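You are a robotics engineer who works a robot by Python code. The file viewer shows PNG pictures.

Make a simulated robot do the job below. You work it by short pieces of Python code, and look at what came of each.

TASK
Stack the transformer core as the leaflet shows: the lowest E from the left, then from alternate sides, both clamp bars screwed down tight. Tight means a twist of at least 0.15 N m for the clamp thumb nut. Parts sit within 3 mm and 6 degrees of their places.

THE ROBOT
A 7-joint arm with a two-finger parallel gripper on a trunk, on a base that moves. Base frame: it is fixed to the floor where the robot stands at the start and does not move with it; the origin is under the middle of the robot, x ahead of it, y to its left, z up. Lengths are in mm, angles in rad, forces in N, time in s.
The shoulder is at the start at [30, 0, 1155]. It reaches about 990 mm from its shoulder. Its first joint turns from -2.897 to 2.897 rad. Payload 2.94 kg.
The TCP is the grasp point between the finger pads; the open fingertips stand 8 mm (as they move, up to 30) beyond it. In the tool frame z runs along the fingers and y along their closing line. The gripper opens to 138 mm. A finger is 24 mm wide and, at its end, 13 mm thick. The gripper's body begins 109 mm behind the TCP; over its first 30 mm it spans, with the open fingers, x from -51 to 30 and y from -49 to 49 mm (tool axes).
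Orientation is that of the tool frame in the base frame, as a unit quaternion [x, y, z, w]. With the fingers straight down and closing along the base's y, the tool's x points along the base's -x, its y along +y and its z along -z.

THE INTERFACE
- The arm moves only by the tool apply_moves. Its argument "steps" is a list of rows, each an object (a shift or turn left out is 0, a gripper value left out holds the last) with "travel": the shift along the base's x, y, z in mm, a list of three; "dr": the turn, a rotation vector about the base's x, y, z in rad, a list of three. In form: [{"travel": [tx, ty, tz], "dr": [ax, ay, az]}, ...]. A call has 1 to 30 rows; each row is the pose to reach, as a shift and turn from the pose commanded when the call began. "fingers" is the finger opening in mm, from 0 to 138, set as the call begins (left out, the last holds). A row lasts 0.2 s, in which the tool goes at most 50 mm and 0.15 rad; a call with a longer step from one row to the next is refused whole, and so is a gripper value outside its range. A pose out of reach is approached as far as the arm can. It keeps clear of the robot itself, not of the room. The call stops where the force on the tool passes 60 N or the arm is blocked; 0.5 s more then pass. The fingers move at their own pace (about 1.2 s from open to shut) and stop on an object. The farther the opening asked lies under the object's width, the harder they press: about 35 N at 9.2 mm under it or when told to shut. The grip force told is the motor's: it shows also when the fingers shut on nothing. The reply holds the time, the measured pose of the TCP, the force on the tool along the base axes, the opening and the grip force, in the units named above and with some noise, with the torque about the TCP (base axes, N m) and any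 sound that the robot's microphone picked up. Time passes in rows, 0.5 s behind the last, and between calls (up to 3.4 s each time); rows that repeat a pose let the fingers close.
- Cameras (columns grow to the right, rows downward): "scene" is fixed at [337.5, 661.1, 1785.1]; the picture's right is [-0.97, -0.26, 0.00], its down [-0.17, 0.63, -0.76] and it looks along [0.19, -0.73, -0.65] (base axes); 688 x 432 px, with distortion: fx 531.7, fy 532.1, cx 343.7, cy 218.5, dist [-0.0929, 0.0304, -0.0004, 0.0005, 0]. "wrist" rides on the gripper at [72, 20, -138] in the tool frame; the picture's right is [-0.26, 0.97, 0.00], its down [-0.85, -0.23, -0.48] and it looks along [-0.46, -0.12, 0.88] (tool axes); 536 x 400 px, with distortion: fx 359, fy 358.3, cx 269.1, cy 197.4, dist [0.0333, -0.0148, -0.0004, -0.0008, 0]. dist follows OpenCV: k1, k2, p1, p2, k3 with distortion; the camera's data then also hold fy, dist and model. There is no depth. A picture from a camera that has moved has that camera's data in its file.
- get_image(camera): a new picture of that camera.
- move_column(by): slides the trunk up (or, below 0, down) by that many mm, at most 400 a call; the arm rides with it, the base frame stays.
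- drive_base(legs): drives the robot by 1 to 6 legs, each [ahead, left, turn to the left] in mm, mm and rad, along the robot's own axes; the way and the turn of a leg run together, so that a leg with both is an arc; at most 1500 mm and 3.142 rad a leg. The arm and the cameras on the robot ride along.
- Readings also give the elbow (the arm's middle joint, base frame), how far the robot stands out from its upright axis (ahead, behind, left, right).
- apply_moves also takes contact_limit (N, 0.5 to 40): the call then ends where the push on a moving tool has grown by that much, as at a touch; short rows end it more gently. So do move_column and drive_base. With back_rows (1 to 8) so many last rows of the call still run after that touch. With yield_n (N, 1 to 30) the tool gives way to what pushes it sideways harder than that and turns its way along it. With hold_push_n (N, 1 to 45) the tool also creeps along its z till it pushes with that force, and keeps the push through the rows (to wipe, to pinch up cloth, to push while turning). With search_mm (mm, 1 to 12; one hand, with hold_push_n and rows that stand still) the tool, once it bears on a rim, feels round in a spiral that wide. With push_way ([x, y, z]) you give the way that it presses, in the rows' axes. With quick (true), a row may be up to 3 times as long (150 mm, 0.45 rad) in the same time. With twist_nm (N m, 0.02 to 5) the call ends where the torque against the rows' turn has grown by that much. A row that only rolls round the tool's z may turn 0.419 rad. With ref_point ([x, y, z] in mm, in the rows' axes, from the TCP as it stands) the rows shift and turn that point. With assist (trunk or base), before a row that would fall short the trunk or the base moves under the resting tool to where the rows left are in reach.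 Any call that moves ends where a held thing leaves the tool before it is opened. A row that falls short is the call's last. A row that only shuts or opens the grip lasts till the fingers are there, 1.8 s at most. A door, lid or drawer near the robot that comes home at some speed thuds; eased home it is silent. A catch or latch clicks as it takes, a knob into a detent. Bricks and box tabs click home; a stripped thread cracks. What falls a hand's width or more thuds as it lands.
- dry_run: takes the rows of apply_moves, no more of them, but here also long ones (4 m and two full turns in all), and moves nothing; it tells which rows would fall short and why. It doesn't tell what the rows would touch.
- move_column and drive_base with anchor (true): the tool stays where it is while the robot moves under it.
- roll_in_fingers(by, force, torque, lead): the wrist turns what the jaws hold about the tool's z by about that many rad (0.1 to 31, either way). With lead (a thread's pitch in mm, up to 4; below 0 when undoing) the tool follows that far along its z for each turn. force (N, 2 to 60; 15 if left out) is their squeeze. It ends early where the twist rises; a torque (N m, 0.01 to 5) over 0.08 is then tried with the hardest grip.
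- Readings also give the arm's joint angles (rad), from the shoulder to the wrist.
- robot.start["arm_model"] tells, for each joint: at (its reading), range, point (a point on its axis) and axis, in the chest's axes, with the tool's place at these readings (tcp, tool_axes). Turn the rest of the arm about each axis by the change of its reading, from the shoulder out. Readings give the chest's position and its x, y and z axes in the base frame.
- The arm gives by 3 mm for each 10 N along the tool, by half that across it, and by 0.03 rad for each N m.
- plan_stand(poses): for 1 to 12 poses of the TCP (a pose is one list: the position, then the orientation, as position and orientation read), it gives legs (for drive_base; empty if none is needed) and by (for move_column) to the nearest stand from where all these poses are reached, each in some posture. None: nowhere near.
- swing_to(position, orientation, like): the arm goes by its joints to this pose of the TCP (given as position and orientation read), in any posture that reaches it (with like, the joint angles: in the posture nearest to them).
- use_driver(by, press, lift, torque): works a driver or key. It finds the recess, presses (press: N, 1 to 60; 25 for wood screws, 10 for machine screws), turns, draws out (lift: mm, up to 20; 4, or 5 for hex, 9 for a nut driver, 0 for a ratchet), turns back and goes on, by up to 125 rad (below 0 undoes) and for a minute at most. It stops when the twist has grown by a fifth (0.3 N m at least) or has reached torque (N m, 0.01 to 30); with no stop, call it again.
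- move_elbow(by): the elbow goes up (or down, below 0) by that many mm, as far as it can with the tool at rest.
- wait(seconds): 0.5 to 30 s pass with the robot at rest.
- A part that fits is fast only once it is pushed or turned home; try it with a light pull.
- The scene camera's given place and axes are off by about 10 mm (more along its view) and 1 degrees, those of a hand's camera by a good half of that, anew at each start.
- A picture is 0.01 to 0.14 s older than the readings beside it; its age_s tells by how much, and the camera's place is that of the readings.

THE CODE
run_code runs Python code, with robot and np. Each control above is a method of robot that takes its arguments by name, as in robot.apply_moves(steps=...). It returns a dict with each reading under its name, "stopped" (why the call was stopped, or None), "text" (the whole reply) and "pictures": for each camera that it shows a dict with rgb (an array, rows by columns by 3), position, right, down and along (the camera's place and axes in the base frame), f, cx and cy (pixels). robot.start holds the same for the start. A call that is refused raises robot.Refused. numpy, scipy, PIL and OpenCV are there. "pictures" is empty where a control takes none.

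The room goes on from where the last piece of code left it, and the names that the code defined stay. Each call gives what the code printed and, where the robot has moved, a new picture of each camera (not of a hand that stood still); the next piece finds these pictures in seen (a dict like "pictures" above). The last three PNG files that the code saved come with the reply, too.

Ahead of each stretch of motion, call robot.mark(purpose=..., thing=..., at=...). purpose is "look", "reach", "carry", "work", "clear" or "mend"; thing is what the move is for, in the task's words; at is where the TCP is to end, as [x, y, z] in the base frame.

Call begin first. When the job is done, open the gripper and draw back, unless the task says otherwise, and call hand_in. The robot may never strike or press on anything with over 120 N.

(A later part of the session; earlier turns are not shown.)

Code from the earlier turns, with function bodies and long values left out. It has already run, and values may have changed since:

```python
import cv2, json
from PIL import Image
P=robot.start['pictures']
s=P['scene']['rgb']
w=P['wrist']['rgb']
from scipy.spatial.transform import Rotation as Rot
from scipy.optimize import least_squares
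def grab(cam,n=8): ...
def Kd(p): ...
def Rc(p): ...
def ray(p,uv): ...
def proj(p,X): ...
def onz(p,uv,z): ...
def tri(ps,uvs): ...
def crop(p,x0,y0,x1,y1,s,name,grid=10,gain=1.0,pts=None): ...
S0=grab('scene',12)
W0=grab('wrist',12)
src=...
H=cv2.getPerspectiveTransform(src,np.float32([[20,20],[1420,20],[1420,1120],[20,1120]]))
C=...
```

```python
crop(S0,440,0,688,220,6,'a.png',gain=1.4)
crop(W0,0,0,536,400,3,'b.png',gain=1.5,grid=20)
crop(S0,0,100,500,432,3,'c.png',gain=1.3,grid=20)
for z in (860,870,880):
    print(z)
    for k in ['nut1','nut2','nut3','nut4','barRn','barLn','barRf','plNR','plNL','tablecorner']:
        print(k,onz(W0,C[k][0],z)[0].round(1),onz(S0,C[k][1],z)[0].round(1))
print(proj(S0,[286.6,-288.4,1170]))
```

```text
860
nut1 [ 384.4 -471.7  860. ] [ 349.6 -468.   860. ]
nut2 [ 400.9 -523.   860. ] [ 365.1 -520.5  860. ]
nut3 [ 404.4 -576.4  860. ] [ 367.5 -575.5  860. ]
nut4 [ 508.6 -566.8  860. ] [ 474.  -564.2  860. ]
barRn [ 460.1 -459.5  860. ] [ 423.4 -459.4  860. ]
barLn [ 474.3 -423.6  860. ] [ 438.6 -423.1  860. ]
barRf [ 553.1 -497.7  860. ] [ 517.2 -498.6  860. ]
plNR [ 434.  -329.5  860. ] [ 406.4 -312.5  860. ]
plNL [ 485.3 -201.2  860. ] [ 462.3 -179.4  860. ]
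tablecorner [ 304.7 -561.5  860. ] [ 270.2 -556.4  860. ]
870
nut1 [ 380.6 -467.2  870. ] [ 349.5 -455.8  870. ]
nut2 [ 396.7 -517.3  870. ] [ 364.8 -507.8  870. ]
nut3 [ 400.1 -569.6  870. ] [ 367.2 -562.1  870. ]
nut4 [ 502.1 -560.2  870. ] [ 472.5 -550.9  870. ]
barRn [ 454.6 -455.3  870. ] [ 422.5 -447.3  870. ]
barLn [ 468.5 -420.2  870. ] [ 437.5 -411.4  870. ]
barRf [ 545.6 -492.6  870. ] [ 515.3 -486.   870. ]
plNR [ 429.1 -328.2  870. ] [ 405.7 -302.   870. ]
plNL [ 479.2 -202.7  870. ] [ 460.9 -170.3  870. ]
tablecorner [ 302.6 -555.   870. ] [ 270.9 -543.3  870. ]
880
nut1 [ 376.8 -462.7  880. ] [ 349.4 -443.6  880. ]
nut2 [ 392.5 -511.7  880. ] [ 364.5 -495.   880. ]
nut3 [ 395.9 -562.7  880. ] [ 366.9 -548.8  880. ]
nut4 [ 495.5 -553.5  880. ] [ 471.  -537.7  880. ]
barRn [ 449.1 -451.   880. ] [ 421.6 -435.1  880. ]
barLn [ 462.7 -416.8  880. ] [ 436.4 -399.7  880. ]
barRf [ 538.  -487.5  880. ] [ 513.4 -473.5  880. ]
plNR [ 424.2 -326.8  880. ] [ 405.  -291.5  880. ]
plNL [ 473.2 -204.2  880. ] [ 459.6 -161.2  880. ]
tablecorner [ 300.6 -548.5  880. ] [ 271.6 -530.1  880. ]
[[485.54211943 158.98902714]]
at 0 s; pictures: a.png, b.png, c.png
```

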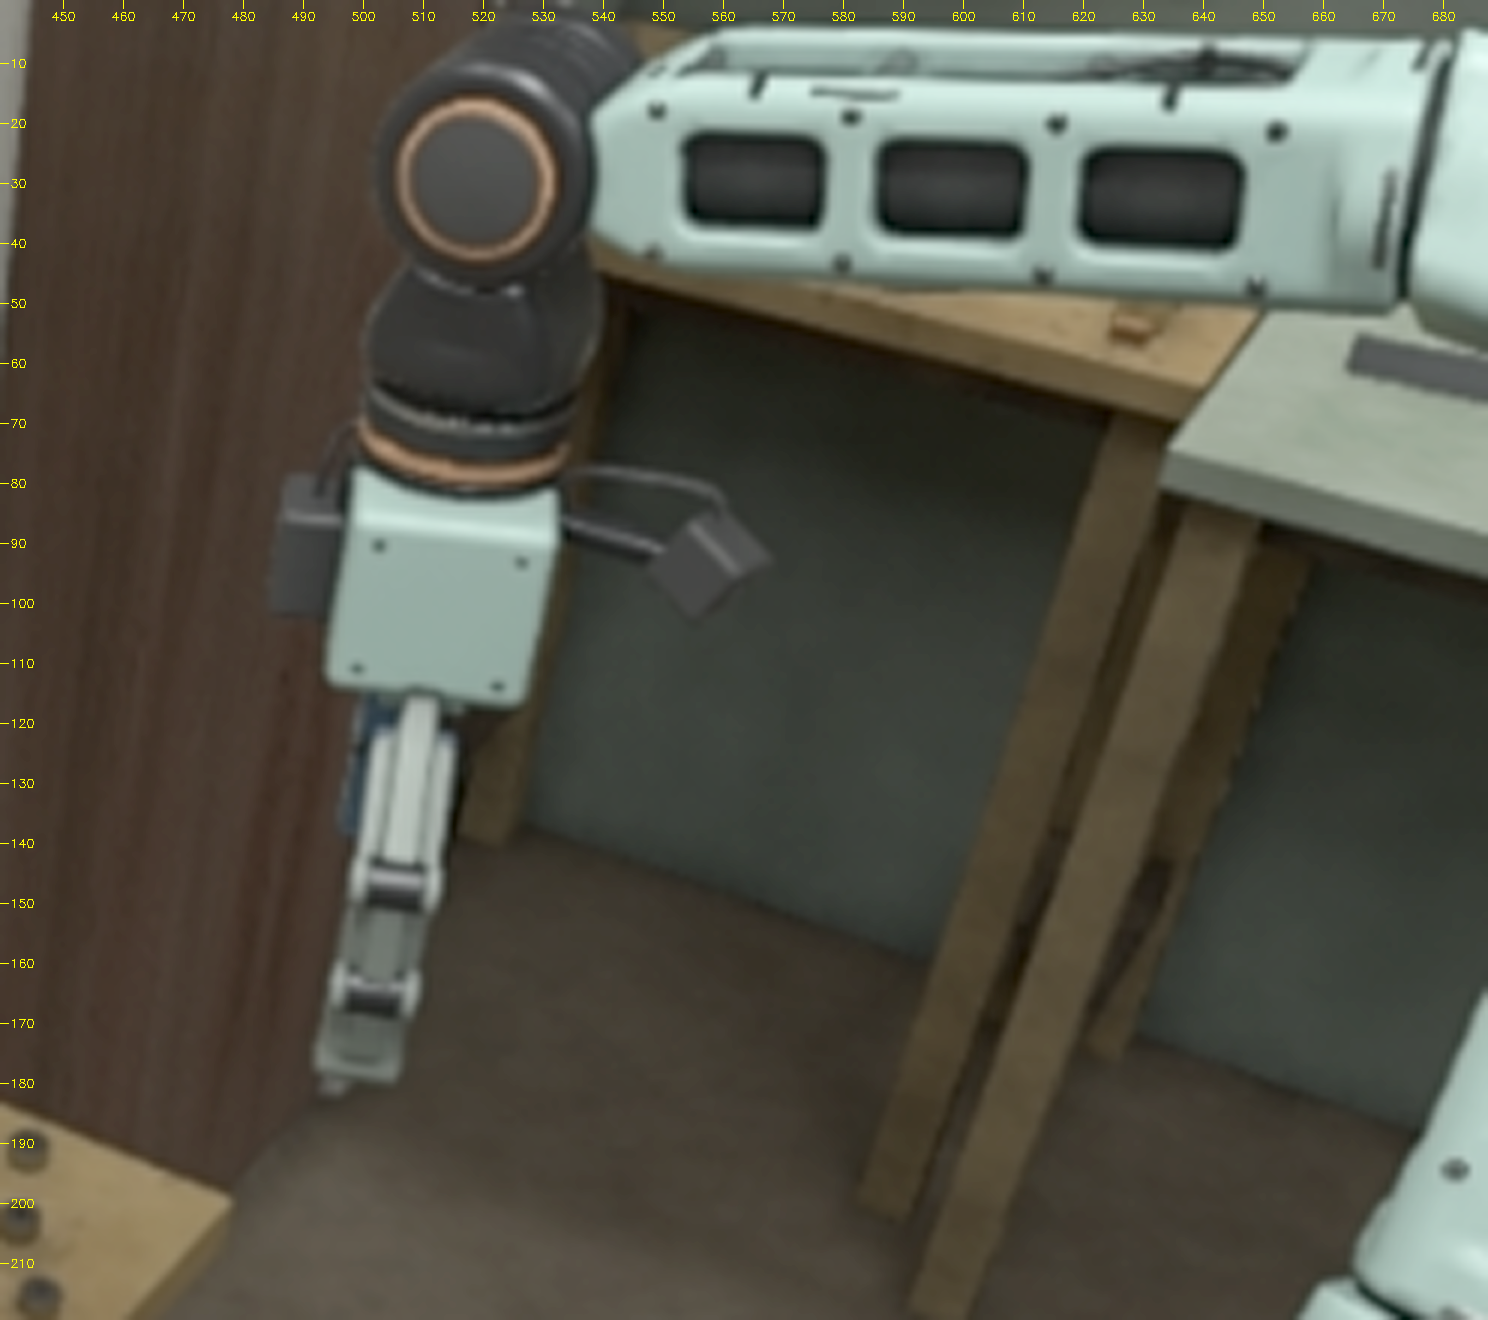

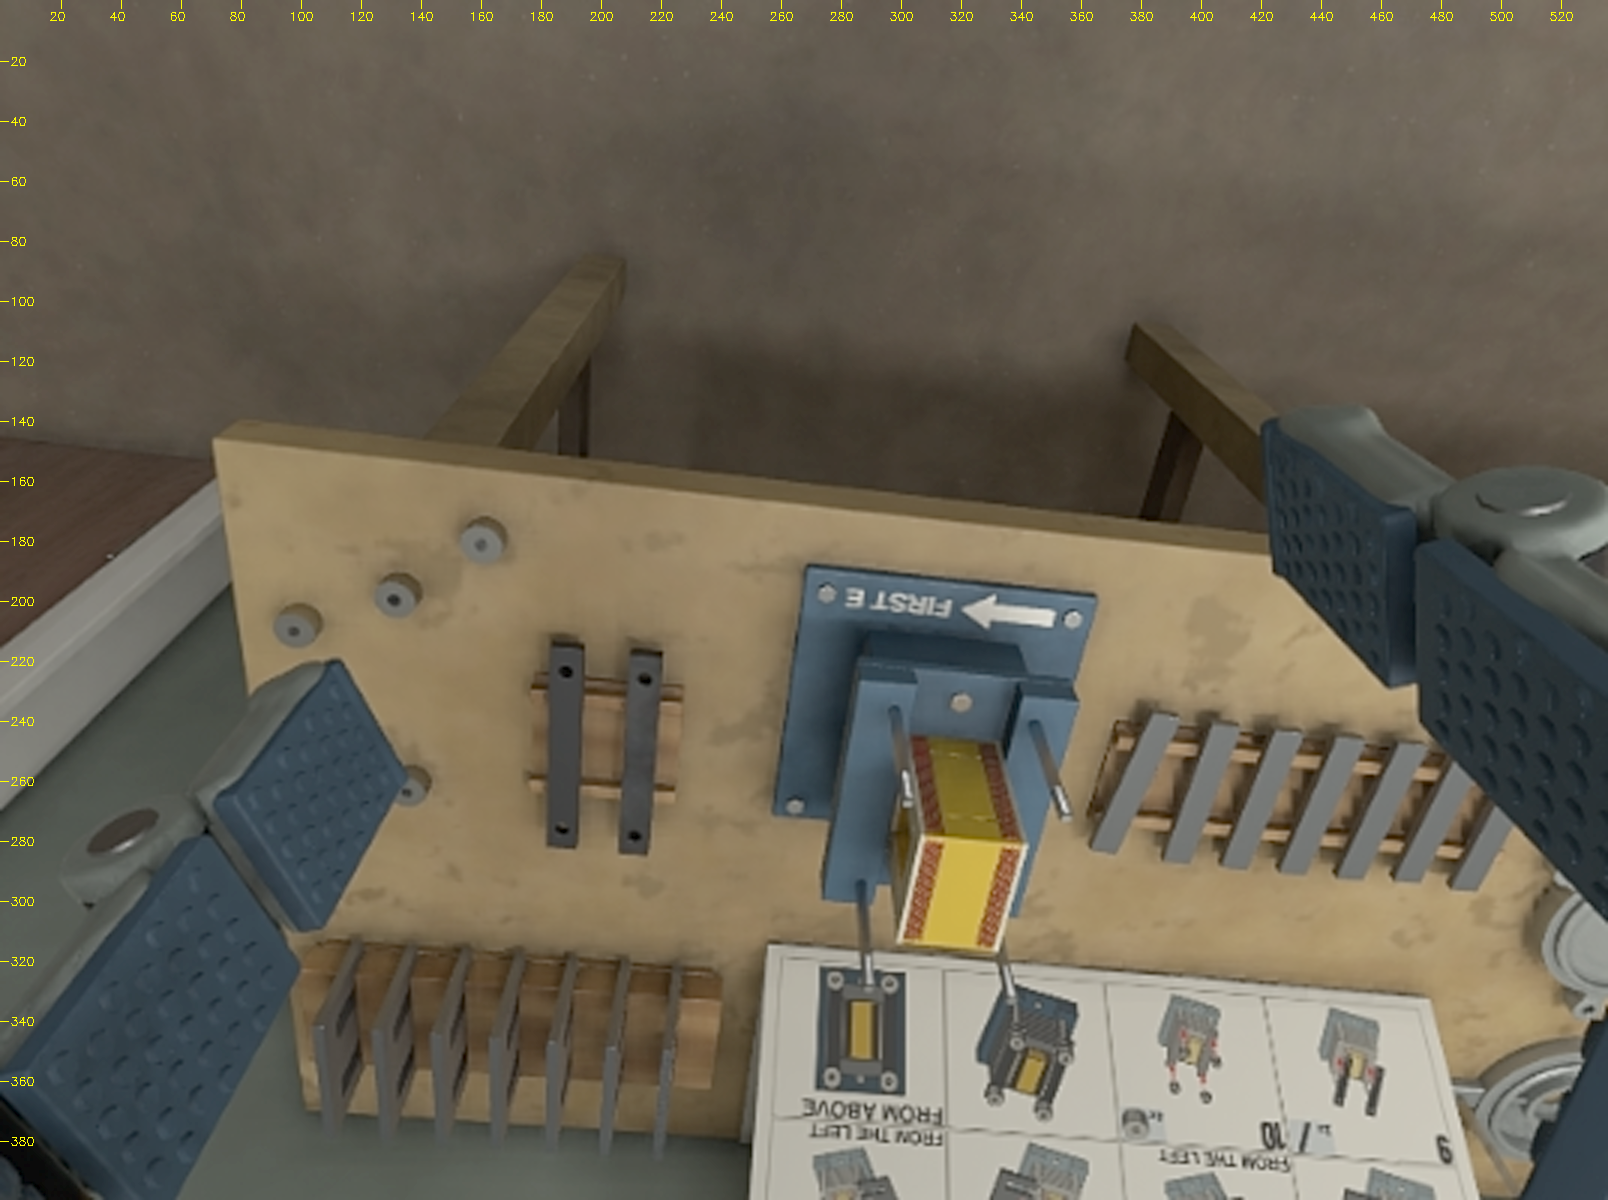

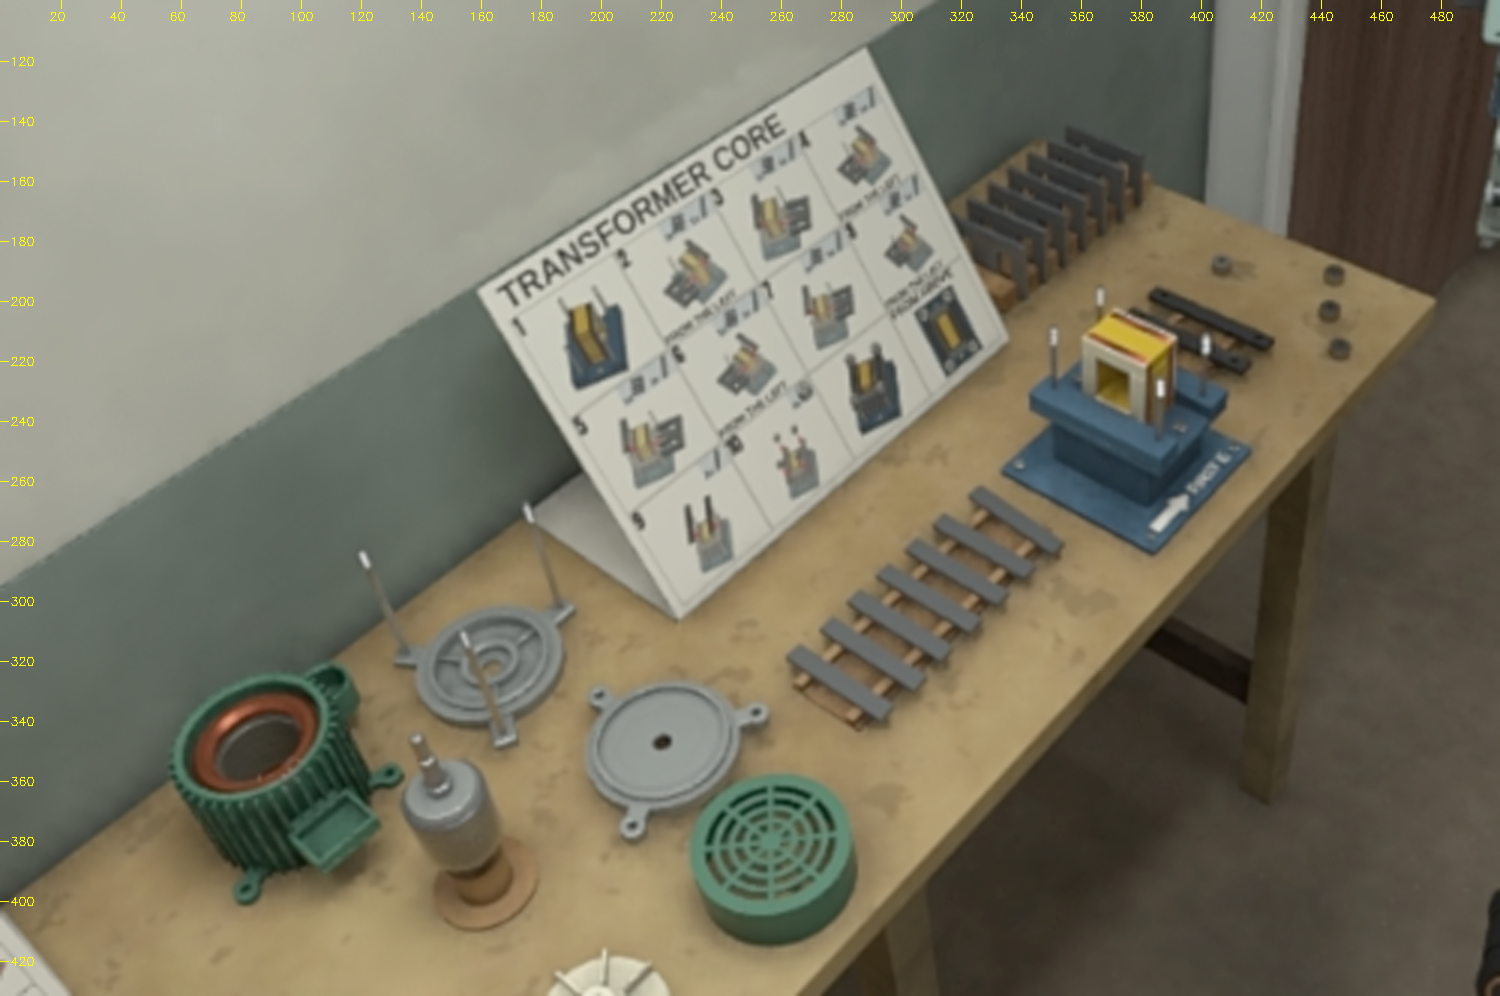

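```python
def adj(p,x):
    q=dict(p);R=Rot.from_rotvec(x[3:6]).as_matrix();q['position']=p['position']+x[:3]
    M=Rc(p)@R.T;q['right'],q['down'],q['along']=M;return q
C.update({'I1nL':((392.7,238.5),(351,283.8)),'I1nR':((383.7,237.5),(353.7,280.5)),'I1fR':((364,283),(326.3,261.2)),'I1fL':((371,284),(322,264.5)),
'I5nL':((475.5,248),(313,319.3)),'I5fL':((453.8,292.3),(281.5,299.8)),'I7fL':((492,296.3),(261.3,318.3)),
'leafR':((255.5,314.3),(335.8,212.5)),'leafL':((476,332.3),(226,306.3)),'legfoot':((207.5,87),(423,367))})
keys=[k for k in C if k not in('legfoot','E7f','E4f')]
X0=np.array([tri([W0,S0],C[k])[0] for k in keys]);ix={k:i for i,k in enumerate(keys)}
groups=[['studNR_top','studNL_top','studFR_top','studFL_top'],['studNR_b','studNL_b'],['nut1','nut2','nut3','nut4'],['barRn','barLn','barRf'],['plNR','plNL'],['bobNR','bobNL','bobFR','bobFL'],['E7n','E1n','E4n'],['I1nL','I1nR','I1fR','I1fL','I5nL','I5fL','I7fL'],['leafR','leafL','tablecorner']]
def res(x):
    s=adj(S0,x[:6]);w=adj(W0,x[6:12]);X=x[12:].reshape(-1,3)
    r=[(proj(w,X)-np.array([C[k][0] for k in keys])).ravel()/.5,(proj(s,X)-np.array([C[k][1] for k in keys])).ravel()/.5,
       x[:3]/10,x[3:6]/.017,x[6:9]/4,x[9:12]/.008]
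    for g in groups:
        z=X[[ix[k] for k in g],2];r.append((z-z.mean())/.5)
    r.append((proj(s,[286.6,-288.4+75,1162])[0]-[498.8,179])/1.5)
    r.append((proj(s,[213.7,-268.8,1313])[0]-[557,93])/3)
    return np.concatenate(r)
o=least_squares(res,np.r_[np.zeros(12),X0.ravel()]);x=o.x
print(x[:12].round(3),np.sqrt(np.mean(o.fun**2)),o.fun[-4:])
X=x[12:].reshape(-1,3);Xd=dict(zip(keys,X))
d=Xd['leafL']-Xd['leafR'];print('leaf',np.degrees(np.arctan2(-d[0],d[1])))
d=Xd['plNL']-Xd['plNR'];th=np.arctan2(-d[0],d[1]);print('plate',np.degrees(th))
J=np.mean([Xd[k] for k in groups[0]],0);print(J)
U=np.array([np.cos(th),np.sin(th),0]);V=np.array([-np.sin(th),np.cos(th),0])
for k in keys: print(k,Xd[k].round(1),round((Xd[k]-J)@U,1),round((Xd[k]-J)@V,1))
S0a=adj(S0,x[:6]);W0a=adj(W0,x[6:12])
```

```text
[ 6.794e+00 -6.750e-01 -5.406e+00  8.000e-03 -1.800e-02  1.300e-02
 -1.567e+00  2.901e+00 -5.195e+00  1.000e-02  1.000e-03  1.000e-03] 0.43411679047553275 [ 0.32776662 -0.14325283 -0.71535246  2.49087386]
leaf -21.68082509835339
plate -22.053328065969502
[ 545.89560683 -286.13698172  971.22882037]
studNR_top [ 486.7 -296.8  971.3] -50.9 -32.1
studNL_top [ 509.7 -236.9  971.1] -52.0 32.1
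studFR_top [ 581.2 -334.6  971.2] 50.9 -31.6
studFL_top [ 606.  -276.2  971.3] 52.0 31.7
studNR_b [ 485.8 -296.6  907.2] -51.7 -32.2
studNL_b [ 509.9 -237.5  907.1] -51.6 31.5
nut1 [ 388.3 -471.   837.2] -76.6 -230.5
nut2 [ 405.1 -523.7  837.2] -41.3 -273.0
nut3 [ 408.5 -578.5  837.2] -17.6 -322.5
nut4 [ 515.9 -568.4  837.2] 78.2 -272.8
barRn [ 462.6 -455.3  844.1] -13.7 -188.1
barLn [ 477.3 -418.9  844.1] -13.7 -148.8
barRf [ 557.2 -494.   844.1] 88.5 -188.4
plNR [ 444.7 -325.3  827.8] -79.1 -74.3
plNL [ 499.8 -189.4  827.9] -79.1 72.3
bobNR [ 509.  -294.9  965. ] -30.9 -22.0
bobNL [ 524.8 -254.8  965.2] -31.3 21.1
bobFR [ 564.8 -318.1  965. ] 29.6 -22.5
bobFL [ 581.  -277.4  965. ] 29.2 21.3
screw [ 497.6 -267.1  895.6] -51.9 -0.5
E7n [ 612.5 -643.6  895.1] 195.9 -306.3
E1n [ 684.3 -469.8  895. ] 197.2 -118.3
E4n [ 648.4 -555.9  895.1] 196.3 -211.5
tablecorner [ 308.  -569.9  827.5] -113.9 -352.3
I1nL [ 575.1 -159.4  839.6] -20.5 128.4
I1nR [ 570.6 -172.4  839.4] -19.8 114.7
I1fR [ 653.7 -215.7  839.7] 73.4 105.8
I1fL [ 660.  -204.1  839.4] 75.0 118.9
I5nL [628.6 -35.2 839.5] -17.6 263.6
I5fL [716.1 -70.7 839.4] 76.8 263.6
I7fL [741.7  -8.2 839.5] 77.1 331.2
leafR [ 687.  -415.3  827.6] 179.2 -66.7
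leafL [840.7 -28.6 827.5] 176.5 349.4
at 0 s; pictures: none, as the robot has not moved
```

```python
AM=robot.start['arm_model'];q0=np.array(AM['at']);PT=np.array(AM['point']);AX=np.array(AM['axis']);AX/=np.linalg.norm(AX,axis=1)[:,None];RG=np.array(AM['range'])
def fk(q,full=False):
    R=np.eye(3);t=np.zeros(3);pts=[]
    for i in range(7):
        Ri=Rot.from_rotvec(AX[i]*(q[i]-q0[i])).as_matrix()
        pts.append(R@PT[i]+t)
        t=R@(PT[i]-Ri@PT[i])+t;R=R@Ri
    p=R@np.array(AM['tcp'])+t;Rt=R@np.array(AM['tool_axes']).T
    return (p,Rt,pts) if full else (p,Rt)
def ik(p,R,qi,w=0.3):
    def r(q):
        a,B=fk(q);return np.r_[a-p,200*Rot.from_matrix(B@R.T).as_rotvec(),w*(q-qi)]
    o=least_squares(r,np.clip(qi,RG[:,0]+.06,RG[:,1]-.06),bounds=(RG[:,0]+.05,RG[:,1]-.05));return o.x,np.linalg.norm(o.fun[:6])
Z=np.array([0,0,1.])
def T2B(u,v,z): return np.array([J[0],J[1],0])+u*U+v*V+z*Z
def mkR(zt,xt):
    zt=np.array(zt,float);zt/=np.linalg.norm(zt);xt=np.array(xt,float);xt=xt-zt*(xt@zt);xt/=np.linalg.norm(xt);return np.c_[xt,np.cross(zt,xt),zt]
Rpick=mkR(V-Z,V+Z);RL=mkR(-V-Z,V-Z);RR=mkR(V-Z,-V-Z);RI=mkR(-Z,-U);RpL=mkR(-Z,V);RpR=mkR(-Z,-V)
poses=[('look',T2B(-20,-100,1050),RI),('E7',T2B(245,-315,895),Rpick),('L',T2B(0,60,915),RL),('pL',T2B(0,52,935),RpL),('I1',T2B(-16,120,865),RI),('IR',T2B(-44,-32,935),RI),('E6',T2B(245,-283,895),Rpick),('R',T2B(0,-60,915),RR),('pR',T2B(0,-52,935),RpR),('I7',T2B(-16,325,865),RI),('E1',T2B(245,-127,895),Rpick),('nut',T2B(-77,-230,860),RI),('stud',T2B(-52,-32,990),RI)]
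for bu,bv,hd,cz in [(-410,-200,0,1154),(-410,-230,0,1100)]:
    b=T2B(bu,bv,cz);Rb=Rot.from_rotvec([0,0,th+hd]).as_matrix();print('base',b.round());q=q0.copy()
    for n,p,R in poses:
        q,e=ik(Rb.T@(p-b),Rb.T@R,q);el=Rb@fk(q,True)[2][3]+b;print(n,q.round(2),round(e,1),el.round())
for px in [(580,293),(570,330),(495,400),(530,385),(583,340)]:
    print(px,[onz(S0a,px,z)[0].round() for z in (100,300,700,900,1000)])
print(robot.plan_stand(poses=[list(p)+list(Rot.from_matrix(R).as_quat()) for n,p,R in poses[1:]]))
crop(S0,470,180,688,432,5,'a.png',gain=1.6,grid=20)
```

```text
base [  91. -318. 1154.]
look [-1.18  0.2  -0.99  2.11  0.2   0.93  0.08] 0.0 [ 201. -286. 1503.]
E7 [ 0.35  1.4  -0.39  0.58  1.06  1.68  0.91] 0.0 [ 378. -579. 1184.]
L [-1.49  1.38 -1.19  1.37  0.52  1.48  1.94] 0.0 [ 306.  -25. 1211.]
pL [-1.44  0.9  -1.18  1.94  1.    1.05  1.37] 0.0 [ 289.  -91. 1366.]
I1 [-1.28  0.86 -0.74  1.84  0.81  0.78  0.1 ] 0.0 [ 318. -118. 1370.]
IR [-1.25  0.52 -0.92  2.21  0.66  0.71 -0.13] 0.0 [ 267. -196. 1456.]
E6 [ 0.23  1.35 -0.54  0.74  1.2   1.66  0.84] 0.0 [ 401. -549. 1204.]
R [ 1.06  1.1   1.13  2.19 -0.36  0.49 -1.43] 0.0 [ 190. -650. 1304.]
pR [ 0.37  0.59  0.89  2.1  -0.67  0.76 -0.61] 0.0 [ 296. -458. 1442.]
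I7 [-0.72  1.1   0.48  1.11 -0.5   1.04  1.23] 0.0 [ 430. -204. 1289.]
E1 [0.51 1.23 0.65 1.11 0.18 1.07 1.27] 0.0 [ 353. -588. 1248.]
nut [ 0.58  0.51  0.52  2.45 -0.81  0.34  0.67] 0.0 [ 247. -485. 1454.]
stud [ 0.34  0.32  0.91  2.2  -0.36  0.78  0.81] 0.0 [ 237. -397. 1489.]
base [  80. -345. 1100.]
look [-1.3   0.12 -1.02  2.    0.12  1.09  0.23] 0.0 [ 168. -326. 1455.]
E7 [ 0.26  1.25 -0.45  0.77  1.09  1.68  0.9 ] 0.0 [ 379. -579. 1186.]
L [-1.48  1.32 -1.22  1.26  0.47  1.61  1.96] 0.0 [ 297.  -59. 1179.]
pL [-1.51  0.85 -1.25  1.84  0.9   1.16  1.51] 0.0 [ 257. -120. 1328.]
I1 [-1.35  0.81 -0.81  1.76  0.73  0.91  0.22] 0.0 [ 285. -143. 1332.]
IR [-1.41  0.45 -1.04  2.13  0.52  0.84  0.06] 0.0 [ 221. -226. 1417.]
E6 [ 0.14  1.22 -0.59  0.88  1.22  1.68  0.85] 0.0 [ 400. -547. 1196.]
R [ 0.01  0.47 -0.06  2.21  1.13  0.93 -2.55] 0.0 [ 286. -433. 1405.]
pR [-0.8   0.35 -0.42  2.03  0.2   0.8  -1.31] 0.0 [ 253. -307. 1427.]
I7 [-1.22  1.11 -0.54  0.93  0.51  1.21  0.76] 0.0 [ 346. -120. 1233.]
E1 [-0.11  1.07 -0.47  1.16  1.21  1.44  0.91] 0.0 [ 421. -462. 1245.]
nut [-0.32  0.29 -0.34  2.45  0.23  0.43 -0.22] 0.0 [ 239. -377. 1436.]
stud [-0.7   0.15 -0.17  2.09  0.03  0.91  0.51] 0.0 [ 192. -335. 1451.]
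(580, 293) [array([-187., -989.,  100.]), array([-123., -792.,  300.]), array([   3., -400.,  700.]), array([  66., -203.,  900.]), array([  98., -105., 1000.])]
(570, 330) [array([-139., -780.,  100.]), array([ -81., -608.,  300.]), array([  34., -265.,  700.]), array([ 91., -94., 900.]), array([ 120.,   -8., 1000.])]
(495, 400) [array([ 127., -402.,  100.]), array([ 153., -275.,  300.]), array([205., -22., 700.]), array([231., 104., 900.]), array([ 244.,  167., 1000.])]
(530, 385) [array([   9., -492.,  100.]), array([  49., -355.,  300.]), array([129., -80., 700.]), array([169.,  57., 900.]), array([ 189.,  125., 1000.])]
(583, 340) [array([-186., -742.,  100.]), array([-123., -575.,  300.]), array([   3., -241.,  700.]), array([ 66., -74., 900.]), array([  98.,    9., 1000.])]
{'stopped': None, 'text': 'legs: [[150.0, -300.0, 0.0], [0.0, 0.0, -0.262]]\nby: -100.0', 'legs': [[150.0, -300.0, 0.0], [0.0, 0.0, -0.262]], 'by': -100.0, 'pictures': {}}
at 0 s; pictures: scene, wrist, a.png
```

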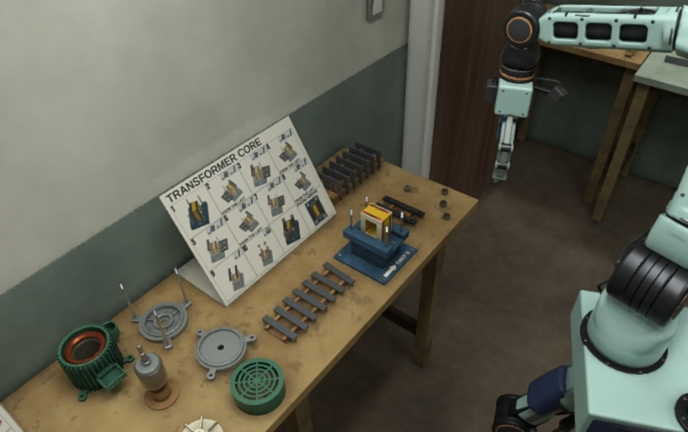

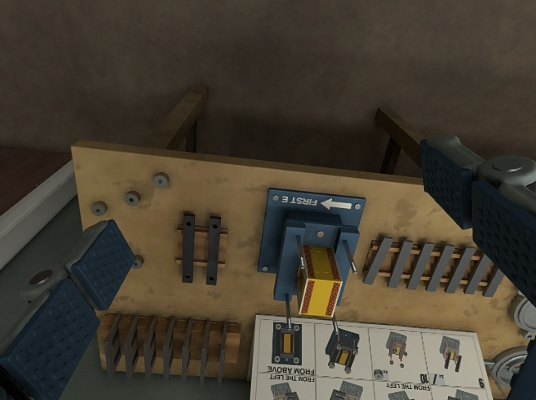

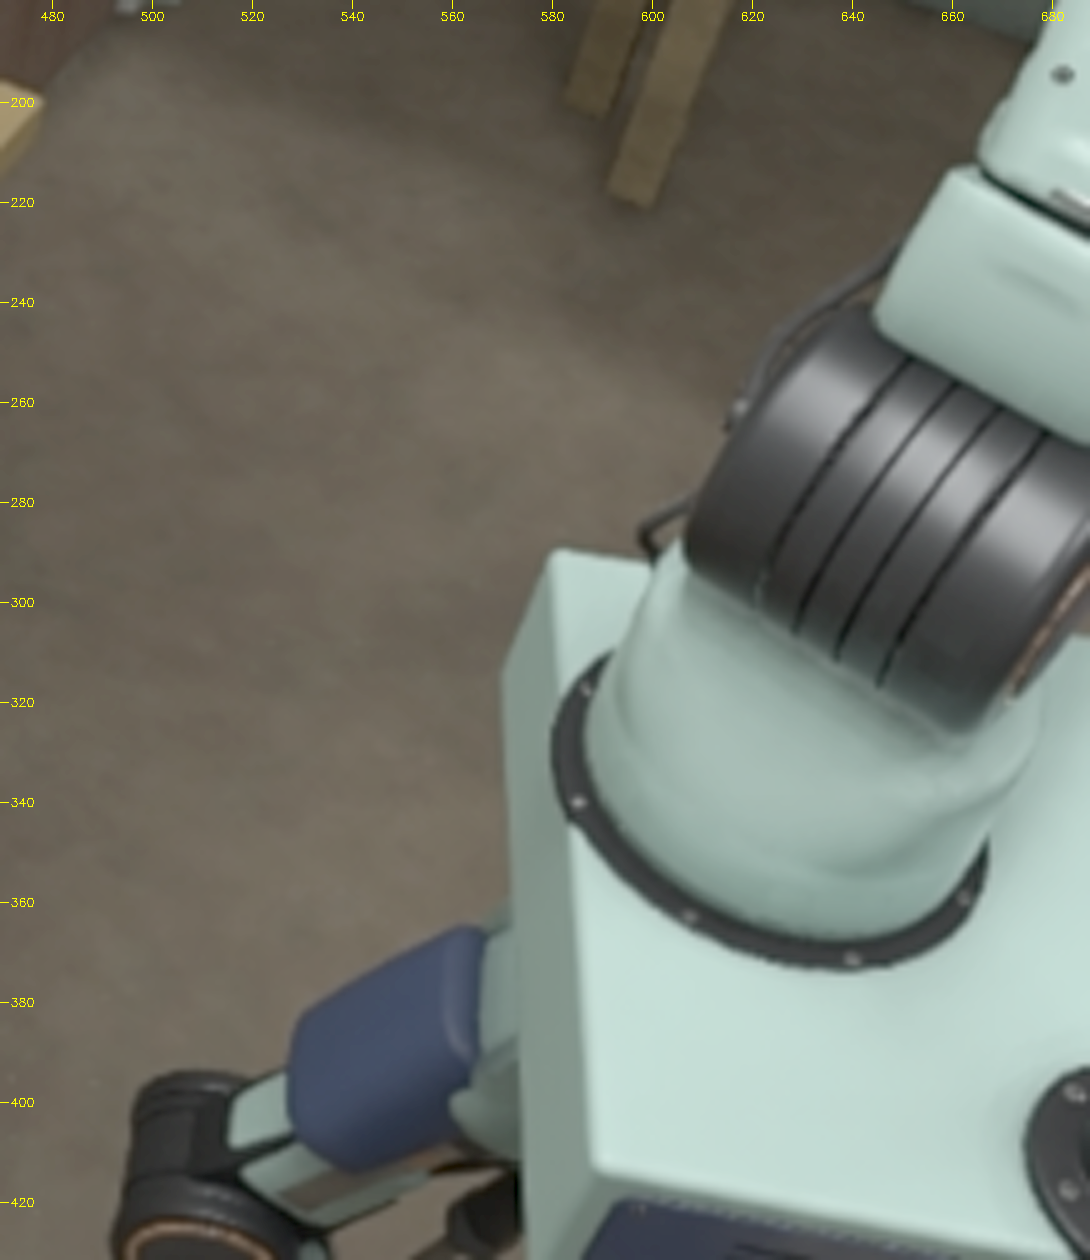

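```python
for i in range(3):
    r=robot.get_image(camera='wrist');p=r['pictures']['wrist'];print(p['position'],p['along'],p['right'],[k for k in r])
print(r['text'])
robot.mark(purpose='reach',thing='E lamination',at=[248,-692,1170])
r=robot.drive_base(legs=[[151,-296.5,-0.385]]);print(r['text'])
```

```text
[ 213.7 -268.8 1309.4] [ 0.4598 -0.1249 -0.8792] [ 2.611e-01  9.653e-01 -6.000e-04] ['stopped', 'text', 'taken', 'pictures']
[ 213.7 -268.8 1309.4] [ 0.4598 -0.1249 -0.8792] [ 2.611e-01  9.653e-01 -6.000e-04] ['stopped', 'text', 'taken', 'pictures']
[ 213.7 -268.8 1309.4] [ 0.4598 -0.1249 -0.8792] [ 2.611e-01  9.653e-01 -6.000e-04] ['stopped', 'text', 'taken', 'pictures']
taken
clock: 3.2
position: [247.0, -688.5, 1171.1]
orientation: [0.192, 0.981, 0.0, 0.0]
wrist_force: [0.2, 0.7, -0.5]
torque: [0.0, 0.02, -0.02]
opening: 137.9
gripper_force: 0.2
joint angles: [-0.956, -0.485, -1.422, 1.852, -0.487, 1.391, -0.353]
elbow: [-2.3, -440.5, 1476.6]
trunk travel left (down, up): [-375.0, 79.0]
robot x, y, heading: [87.7, -310.1, -0.385]
stands out: [337.0, 283.0, 283.0, 381.0]
chest position: [90.9, -312.5, 1154.0]
chest axes: [[0.9263, -0.3769, 0.0], [0.3769, 0.9263, -0.0003], [0.0001, 0.0003, 1.0]]
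at 3 s; pictures: scene, wrist
```

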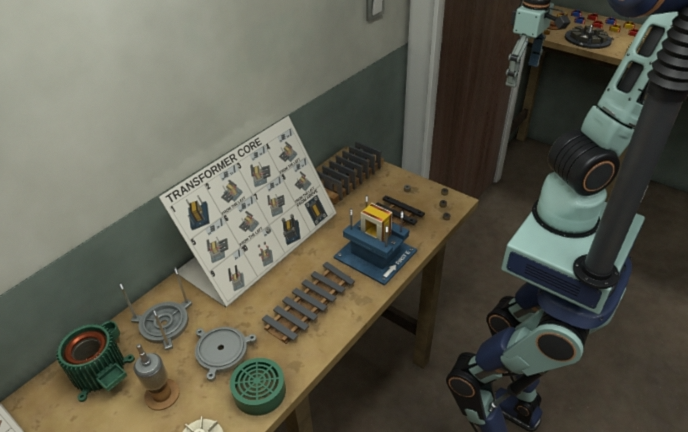

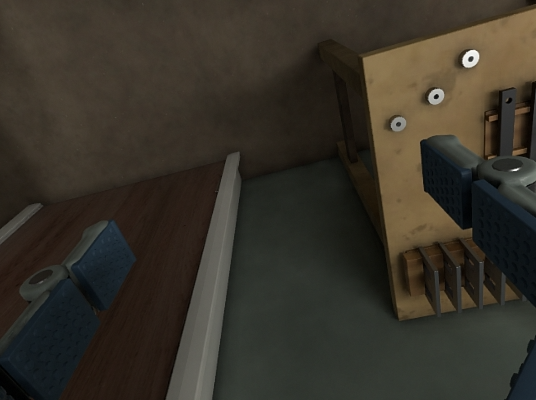

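```python
from scipy.spatial.transform import Slerp
from scipy.interpolate import PchipInterpolator
VIEWS={'W0':W0}
def snap(name,n=6):
    VIEWS[name]=grab('wrist',n);VIEWS[name]['r']={k:v for k,v in LAST.items() if k not in('pictures','text')};return VIEWS[name]
LAST=r
W1=snap('W1')
# nominal mount from both still views
Rt0=Rot.from_quat([0,1,0,0]).as_matrix()
MR=Rc(W0)@Rt0   # rows: camera axes in tool frame
print(MR.round(4), Rt0.T@(W0['position']-np.array([286.6,-288.4,1170])))
Rt1=Rc(W1).T@MR; print(Rot.from_matrix(Rt1).as_quat(), Rt1.T@(W1['position']-np.array(r['position'])))
CMD=[np.array(r['position'],float),Rt1.copy()]
def path(wps,vmax=42,wmax=0.13,blend=0.0,ease=True,minrows=2):
    # wps: list of (p,R) after the commanded pose; corners rounded by blend (mm)
    ps=[CMD[0]]+[np.array(w[0],float) for w in wps];Rs=Rot.from_matrix([CMD[1]]+[w[1] for w in wps])
    seg=[max(np.linalg.norm(ps[i+1]-ps[i])/vmax,(Rs[i+1]*Rs[i].inv()).magnitude()/wmax,1e-3) for i in range(len(ps)-1)]
    s=np.r_[0,np.cumsum(seg)];L=s[-1];sl=Slerp(s,Rs)
    if blend and len(ps)>2: f=PchipInterpolator(s,np.array(ps))
    else: f=lambda t:np.array([np.interp(t,s,np.array(ps)[:,k]) for k in range(3)]).T
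    n=max(minrows,int(np.ceil(L+(1.5 if ease else 0))))
    while True:
        w=np.ones(n)
        if ease and n>=3: w[0]=.5;w[-1]=.35
        if ease and n>=6: w[1]=.9;w[-2]=.75
        t=np.clip(np.cumsum(w)/w.sum()*L,0,L);P=f(t);R=sl(t)
        dP=np.linalg.norm(np.diff(np.r_[[ps[0]],P],axis=0),axis=1);RR_=Rot.concatenate([Rs[0],R]);dR=(RR_[1:]*RR_[:-1].inv()).magnitude()
        if dP.max()<min(49,vmax*1.15) and dR.max()<0.148: break
        n+=1
    return [(P[i],R[i].as_matrix()) for i in range(n)]
def rows(pl): return [{'travel':[float(a) for a in p-CMD[0]],'dr':[float(a) for a in Rot.from_matrix(R@CMD[1].T).as_rotvec()]} for p,R in pl]
def B2T(p): 
    p=np.array(p,float);d=p-np.array([J[0],J[1],0]);return np.stack([d@U,d@V,d@Z],-1)
def run(pl,quiet=False,**kw):
    global LAST
    while pl:
        k=len(pl) if len(pl)<=30 else (len(pl)+1)//2
        part,pl=pl[:k],pl[k:]
        r=robot.apply_moves(steps=rows(part),**kw);LAST=r
        if r['stopped'] or 'yield_n' in kw or 'hold_push_n' in kw:
            CMD[0]=np.array(r['position'],float);CMD[1]=Rot.from_quat(r['orientation']).as_matrix() if 'yield_n' in kw else CMD[1]
            if r['stopped']: break
        else: CMD[0],CMD[1]=np.array(part[-1][0]),np.array(part[-1][1])
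    if not quiet:
        F=np.array(r['wrist_force']);e=Rot.from_matrix(Rot.from_quat(r['orientation']).as_matrix()@CMD[1].T).as_rotvec()
        print('t',r['clock'],'stop',r['stopped'],'T',B2T(r['position']).round(1),'err',(B2T(r['position'])-B2T(CMD[0])).round(1),np.round([e@U,e@V,e@Z],3),'F',np.round([F@U,F@V,F@Z],1),'tq',r['torque'],'open',r['opening'],r['gripper_force'],'q',np.round(r['joint angles'],2),'chest',r['chest position'])
        ex=[l for l in r['text'].split('\n') if l.split(':')[0] not in('clock','position','orientation','wrist_force','torque','opening','gripper_force','joint angles','elbow','trunk travel left (down, up)','robot x, y, heading','stands out','chest position','chest axes')]
        if ex: print(ex)
    return r
def dry(pl): 
    if len(pl)>30: pl=pl[1::2]+([pl[-1]] if len(pl)%2 else [])
    print(robot.dry_run(steps=rows(pl))['text'])
def mark(pu,th_,p): robot.mark(purpose=pu,thing=th_,at=[round(float(a),1) for a in p])
tgt=T2B(-30,-30,1030);pl=path([(tgt,RI)]);dry(pl)
mark('look','core jig with bobbin',tgt);run(pl);W2=snap('W2')
crop(W2,0,0,536,400,3,'a.png',gain=1.3,grid=20)
```

```text
[[-2.611e-01  9.653e-01  6.000e-04]
 [-8.488e-01 -2.293e-01 -4.765e-01]
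 [-4.598e-01 -1.249e-01  8.792e-01]] [  72.9   19.6 -139.4]
[ 1.91646862e-01  9.81463894e-01  8.22347575e-05 -3.13590118e-04] [  72.76420646   20.03794486 -138.85211926]
every row is in reach
t 6.5 stop None T [ -29.2  -29.7 1031. ] err [0.8 0.3 1. ] [-0.002 -0.    -0.002] F [ 0.3  0.2 -0.1] tq [0.03, 0.02, -0.01] open 137.9 0.0 q [-1.19  0.26 -0.83  2.08  0.25  0.9   0.21] chest [90.4, -315.3, 1153.8]
["joints allow a turn about the tool's z of: [3.491, -3.316]"]
at 6 s; pictures: scene, wrist, a.png
```

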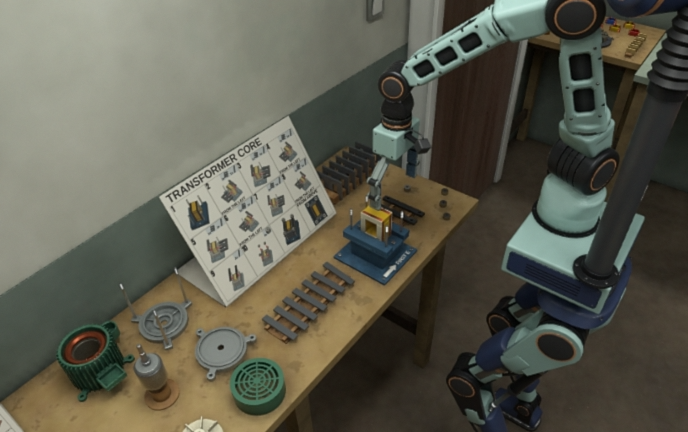

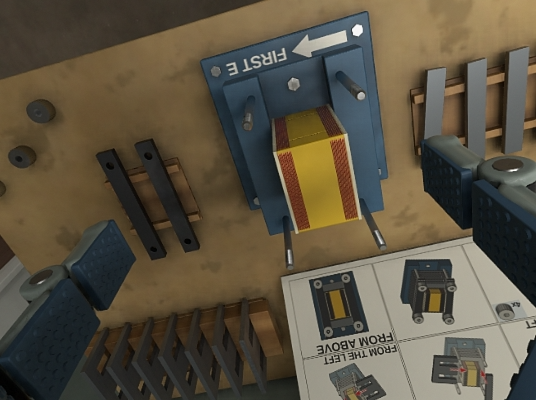

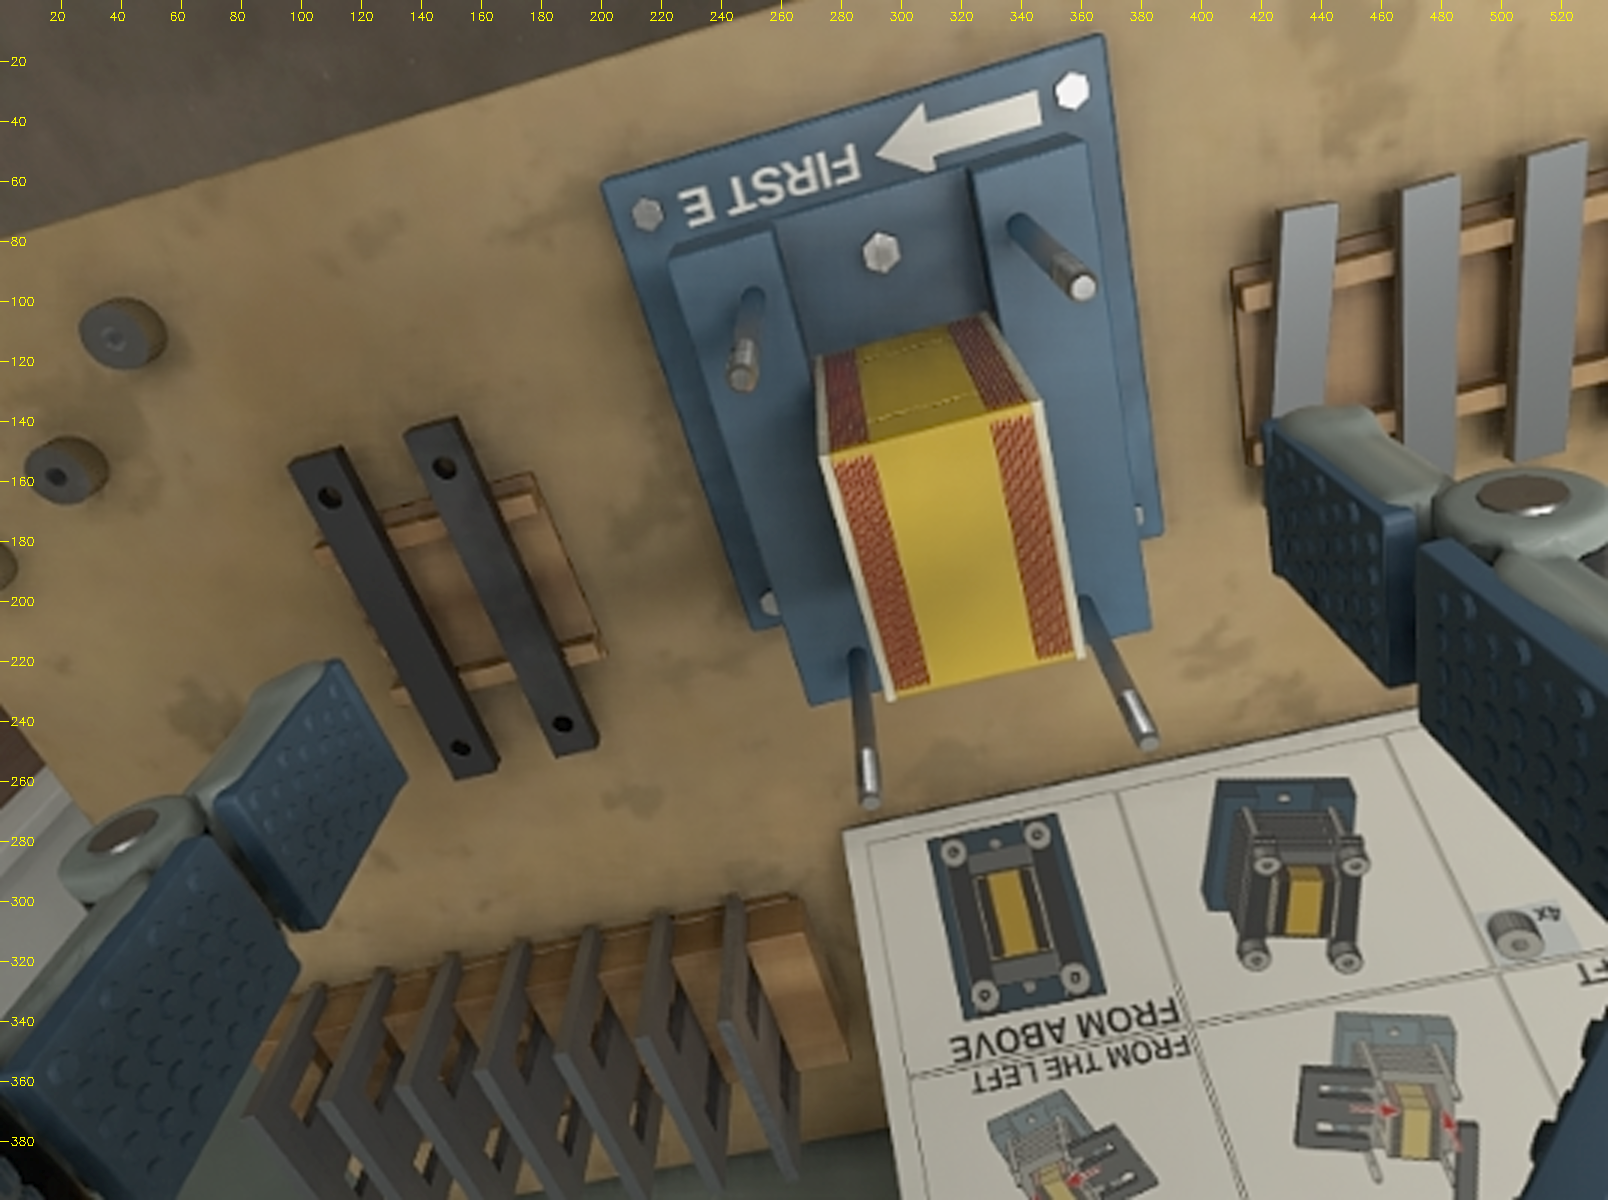

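```python
tgt=T2B(30,-135,1000);pl=path([(T2B(0,-80,1030),Slerp([0,1],Rot.from_matrix([RI,Rpick]))(.5).as_matrix()),(tgt,Rpick)],blend=1);dry(pl)
mark('look','bobbin window',tgt);run(pl,fingers=116);W3=snap('W3')
crop(W3,0,0,536,400,3,'a.png',gain=1.3,grid=20)
```

```text
every row is in reach
t 9.9 stop None T [  29.2 -134.6  999. ] err [-0.8  0.4 -1. ] [-0.002  0.002 -0.001] F [ 0.5  0.2 -0.2] tq [-0.02, -0.03, -0.03] open 116.1 0.0 q [-0.36  0.66 -0.83  2.03  1.16  1.44  0.45] chest [90.5, -315.0, 1153.8]
["joints allow a turn about the tool's z of: [2.618, -3.665]"]
at 10 s; pictures: scene, wrist, a.png
```

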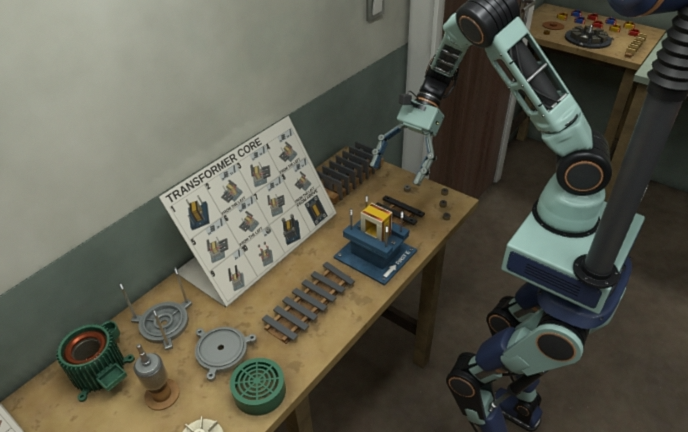

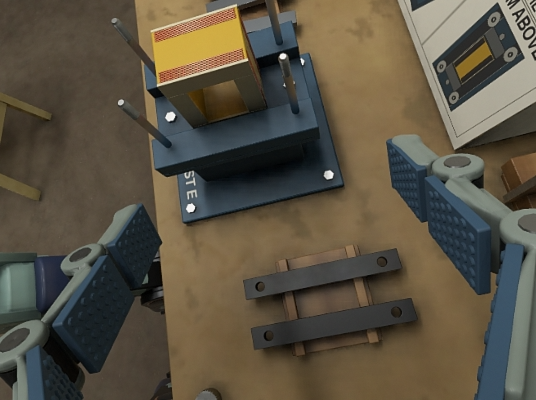

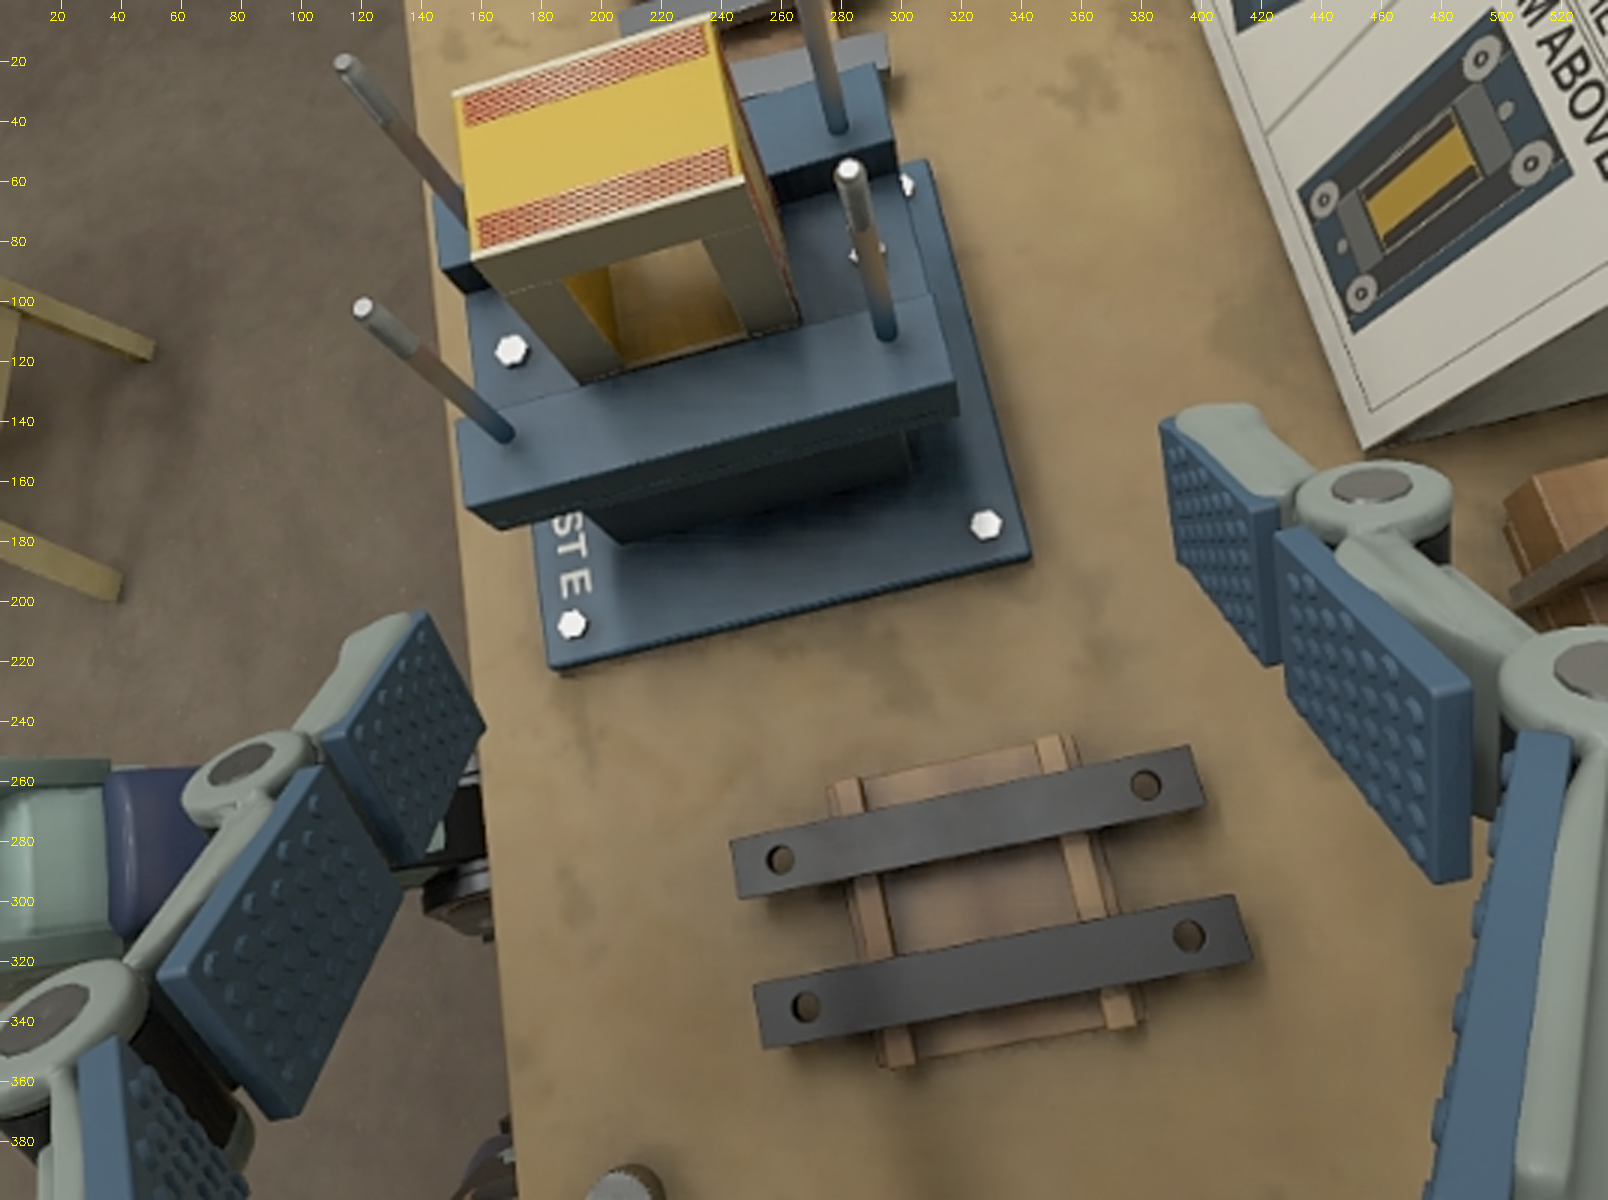

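```python
crop(W2,190,0,400,280,6,'a.png',gain=1.3)
crop(W3,100,0,350,235,6,'b.png',gain=1.4)
crop(W1,350,30,536,330,5,'c.png',gain=1.5)
```

```text
at 10 s; pictures: a.png, b.png, c.png
```

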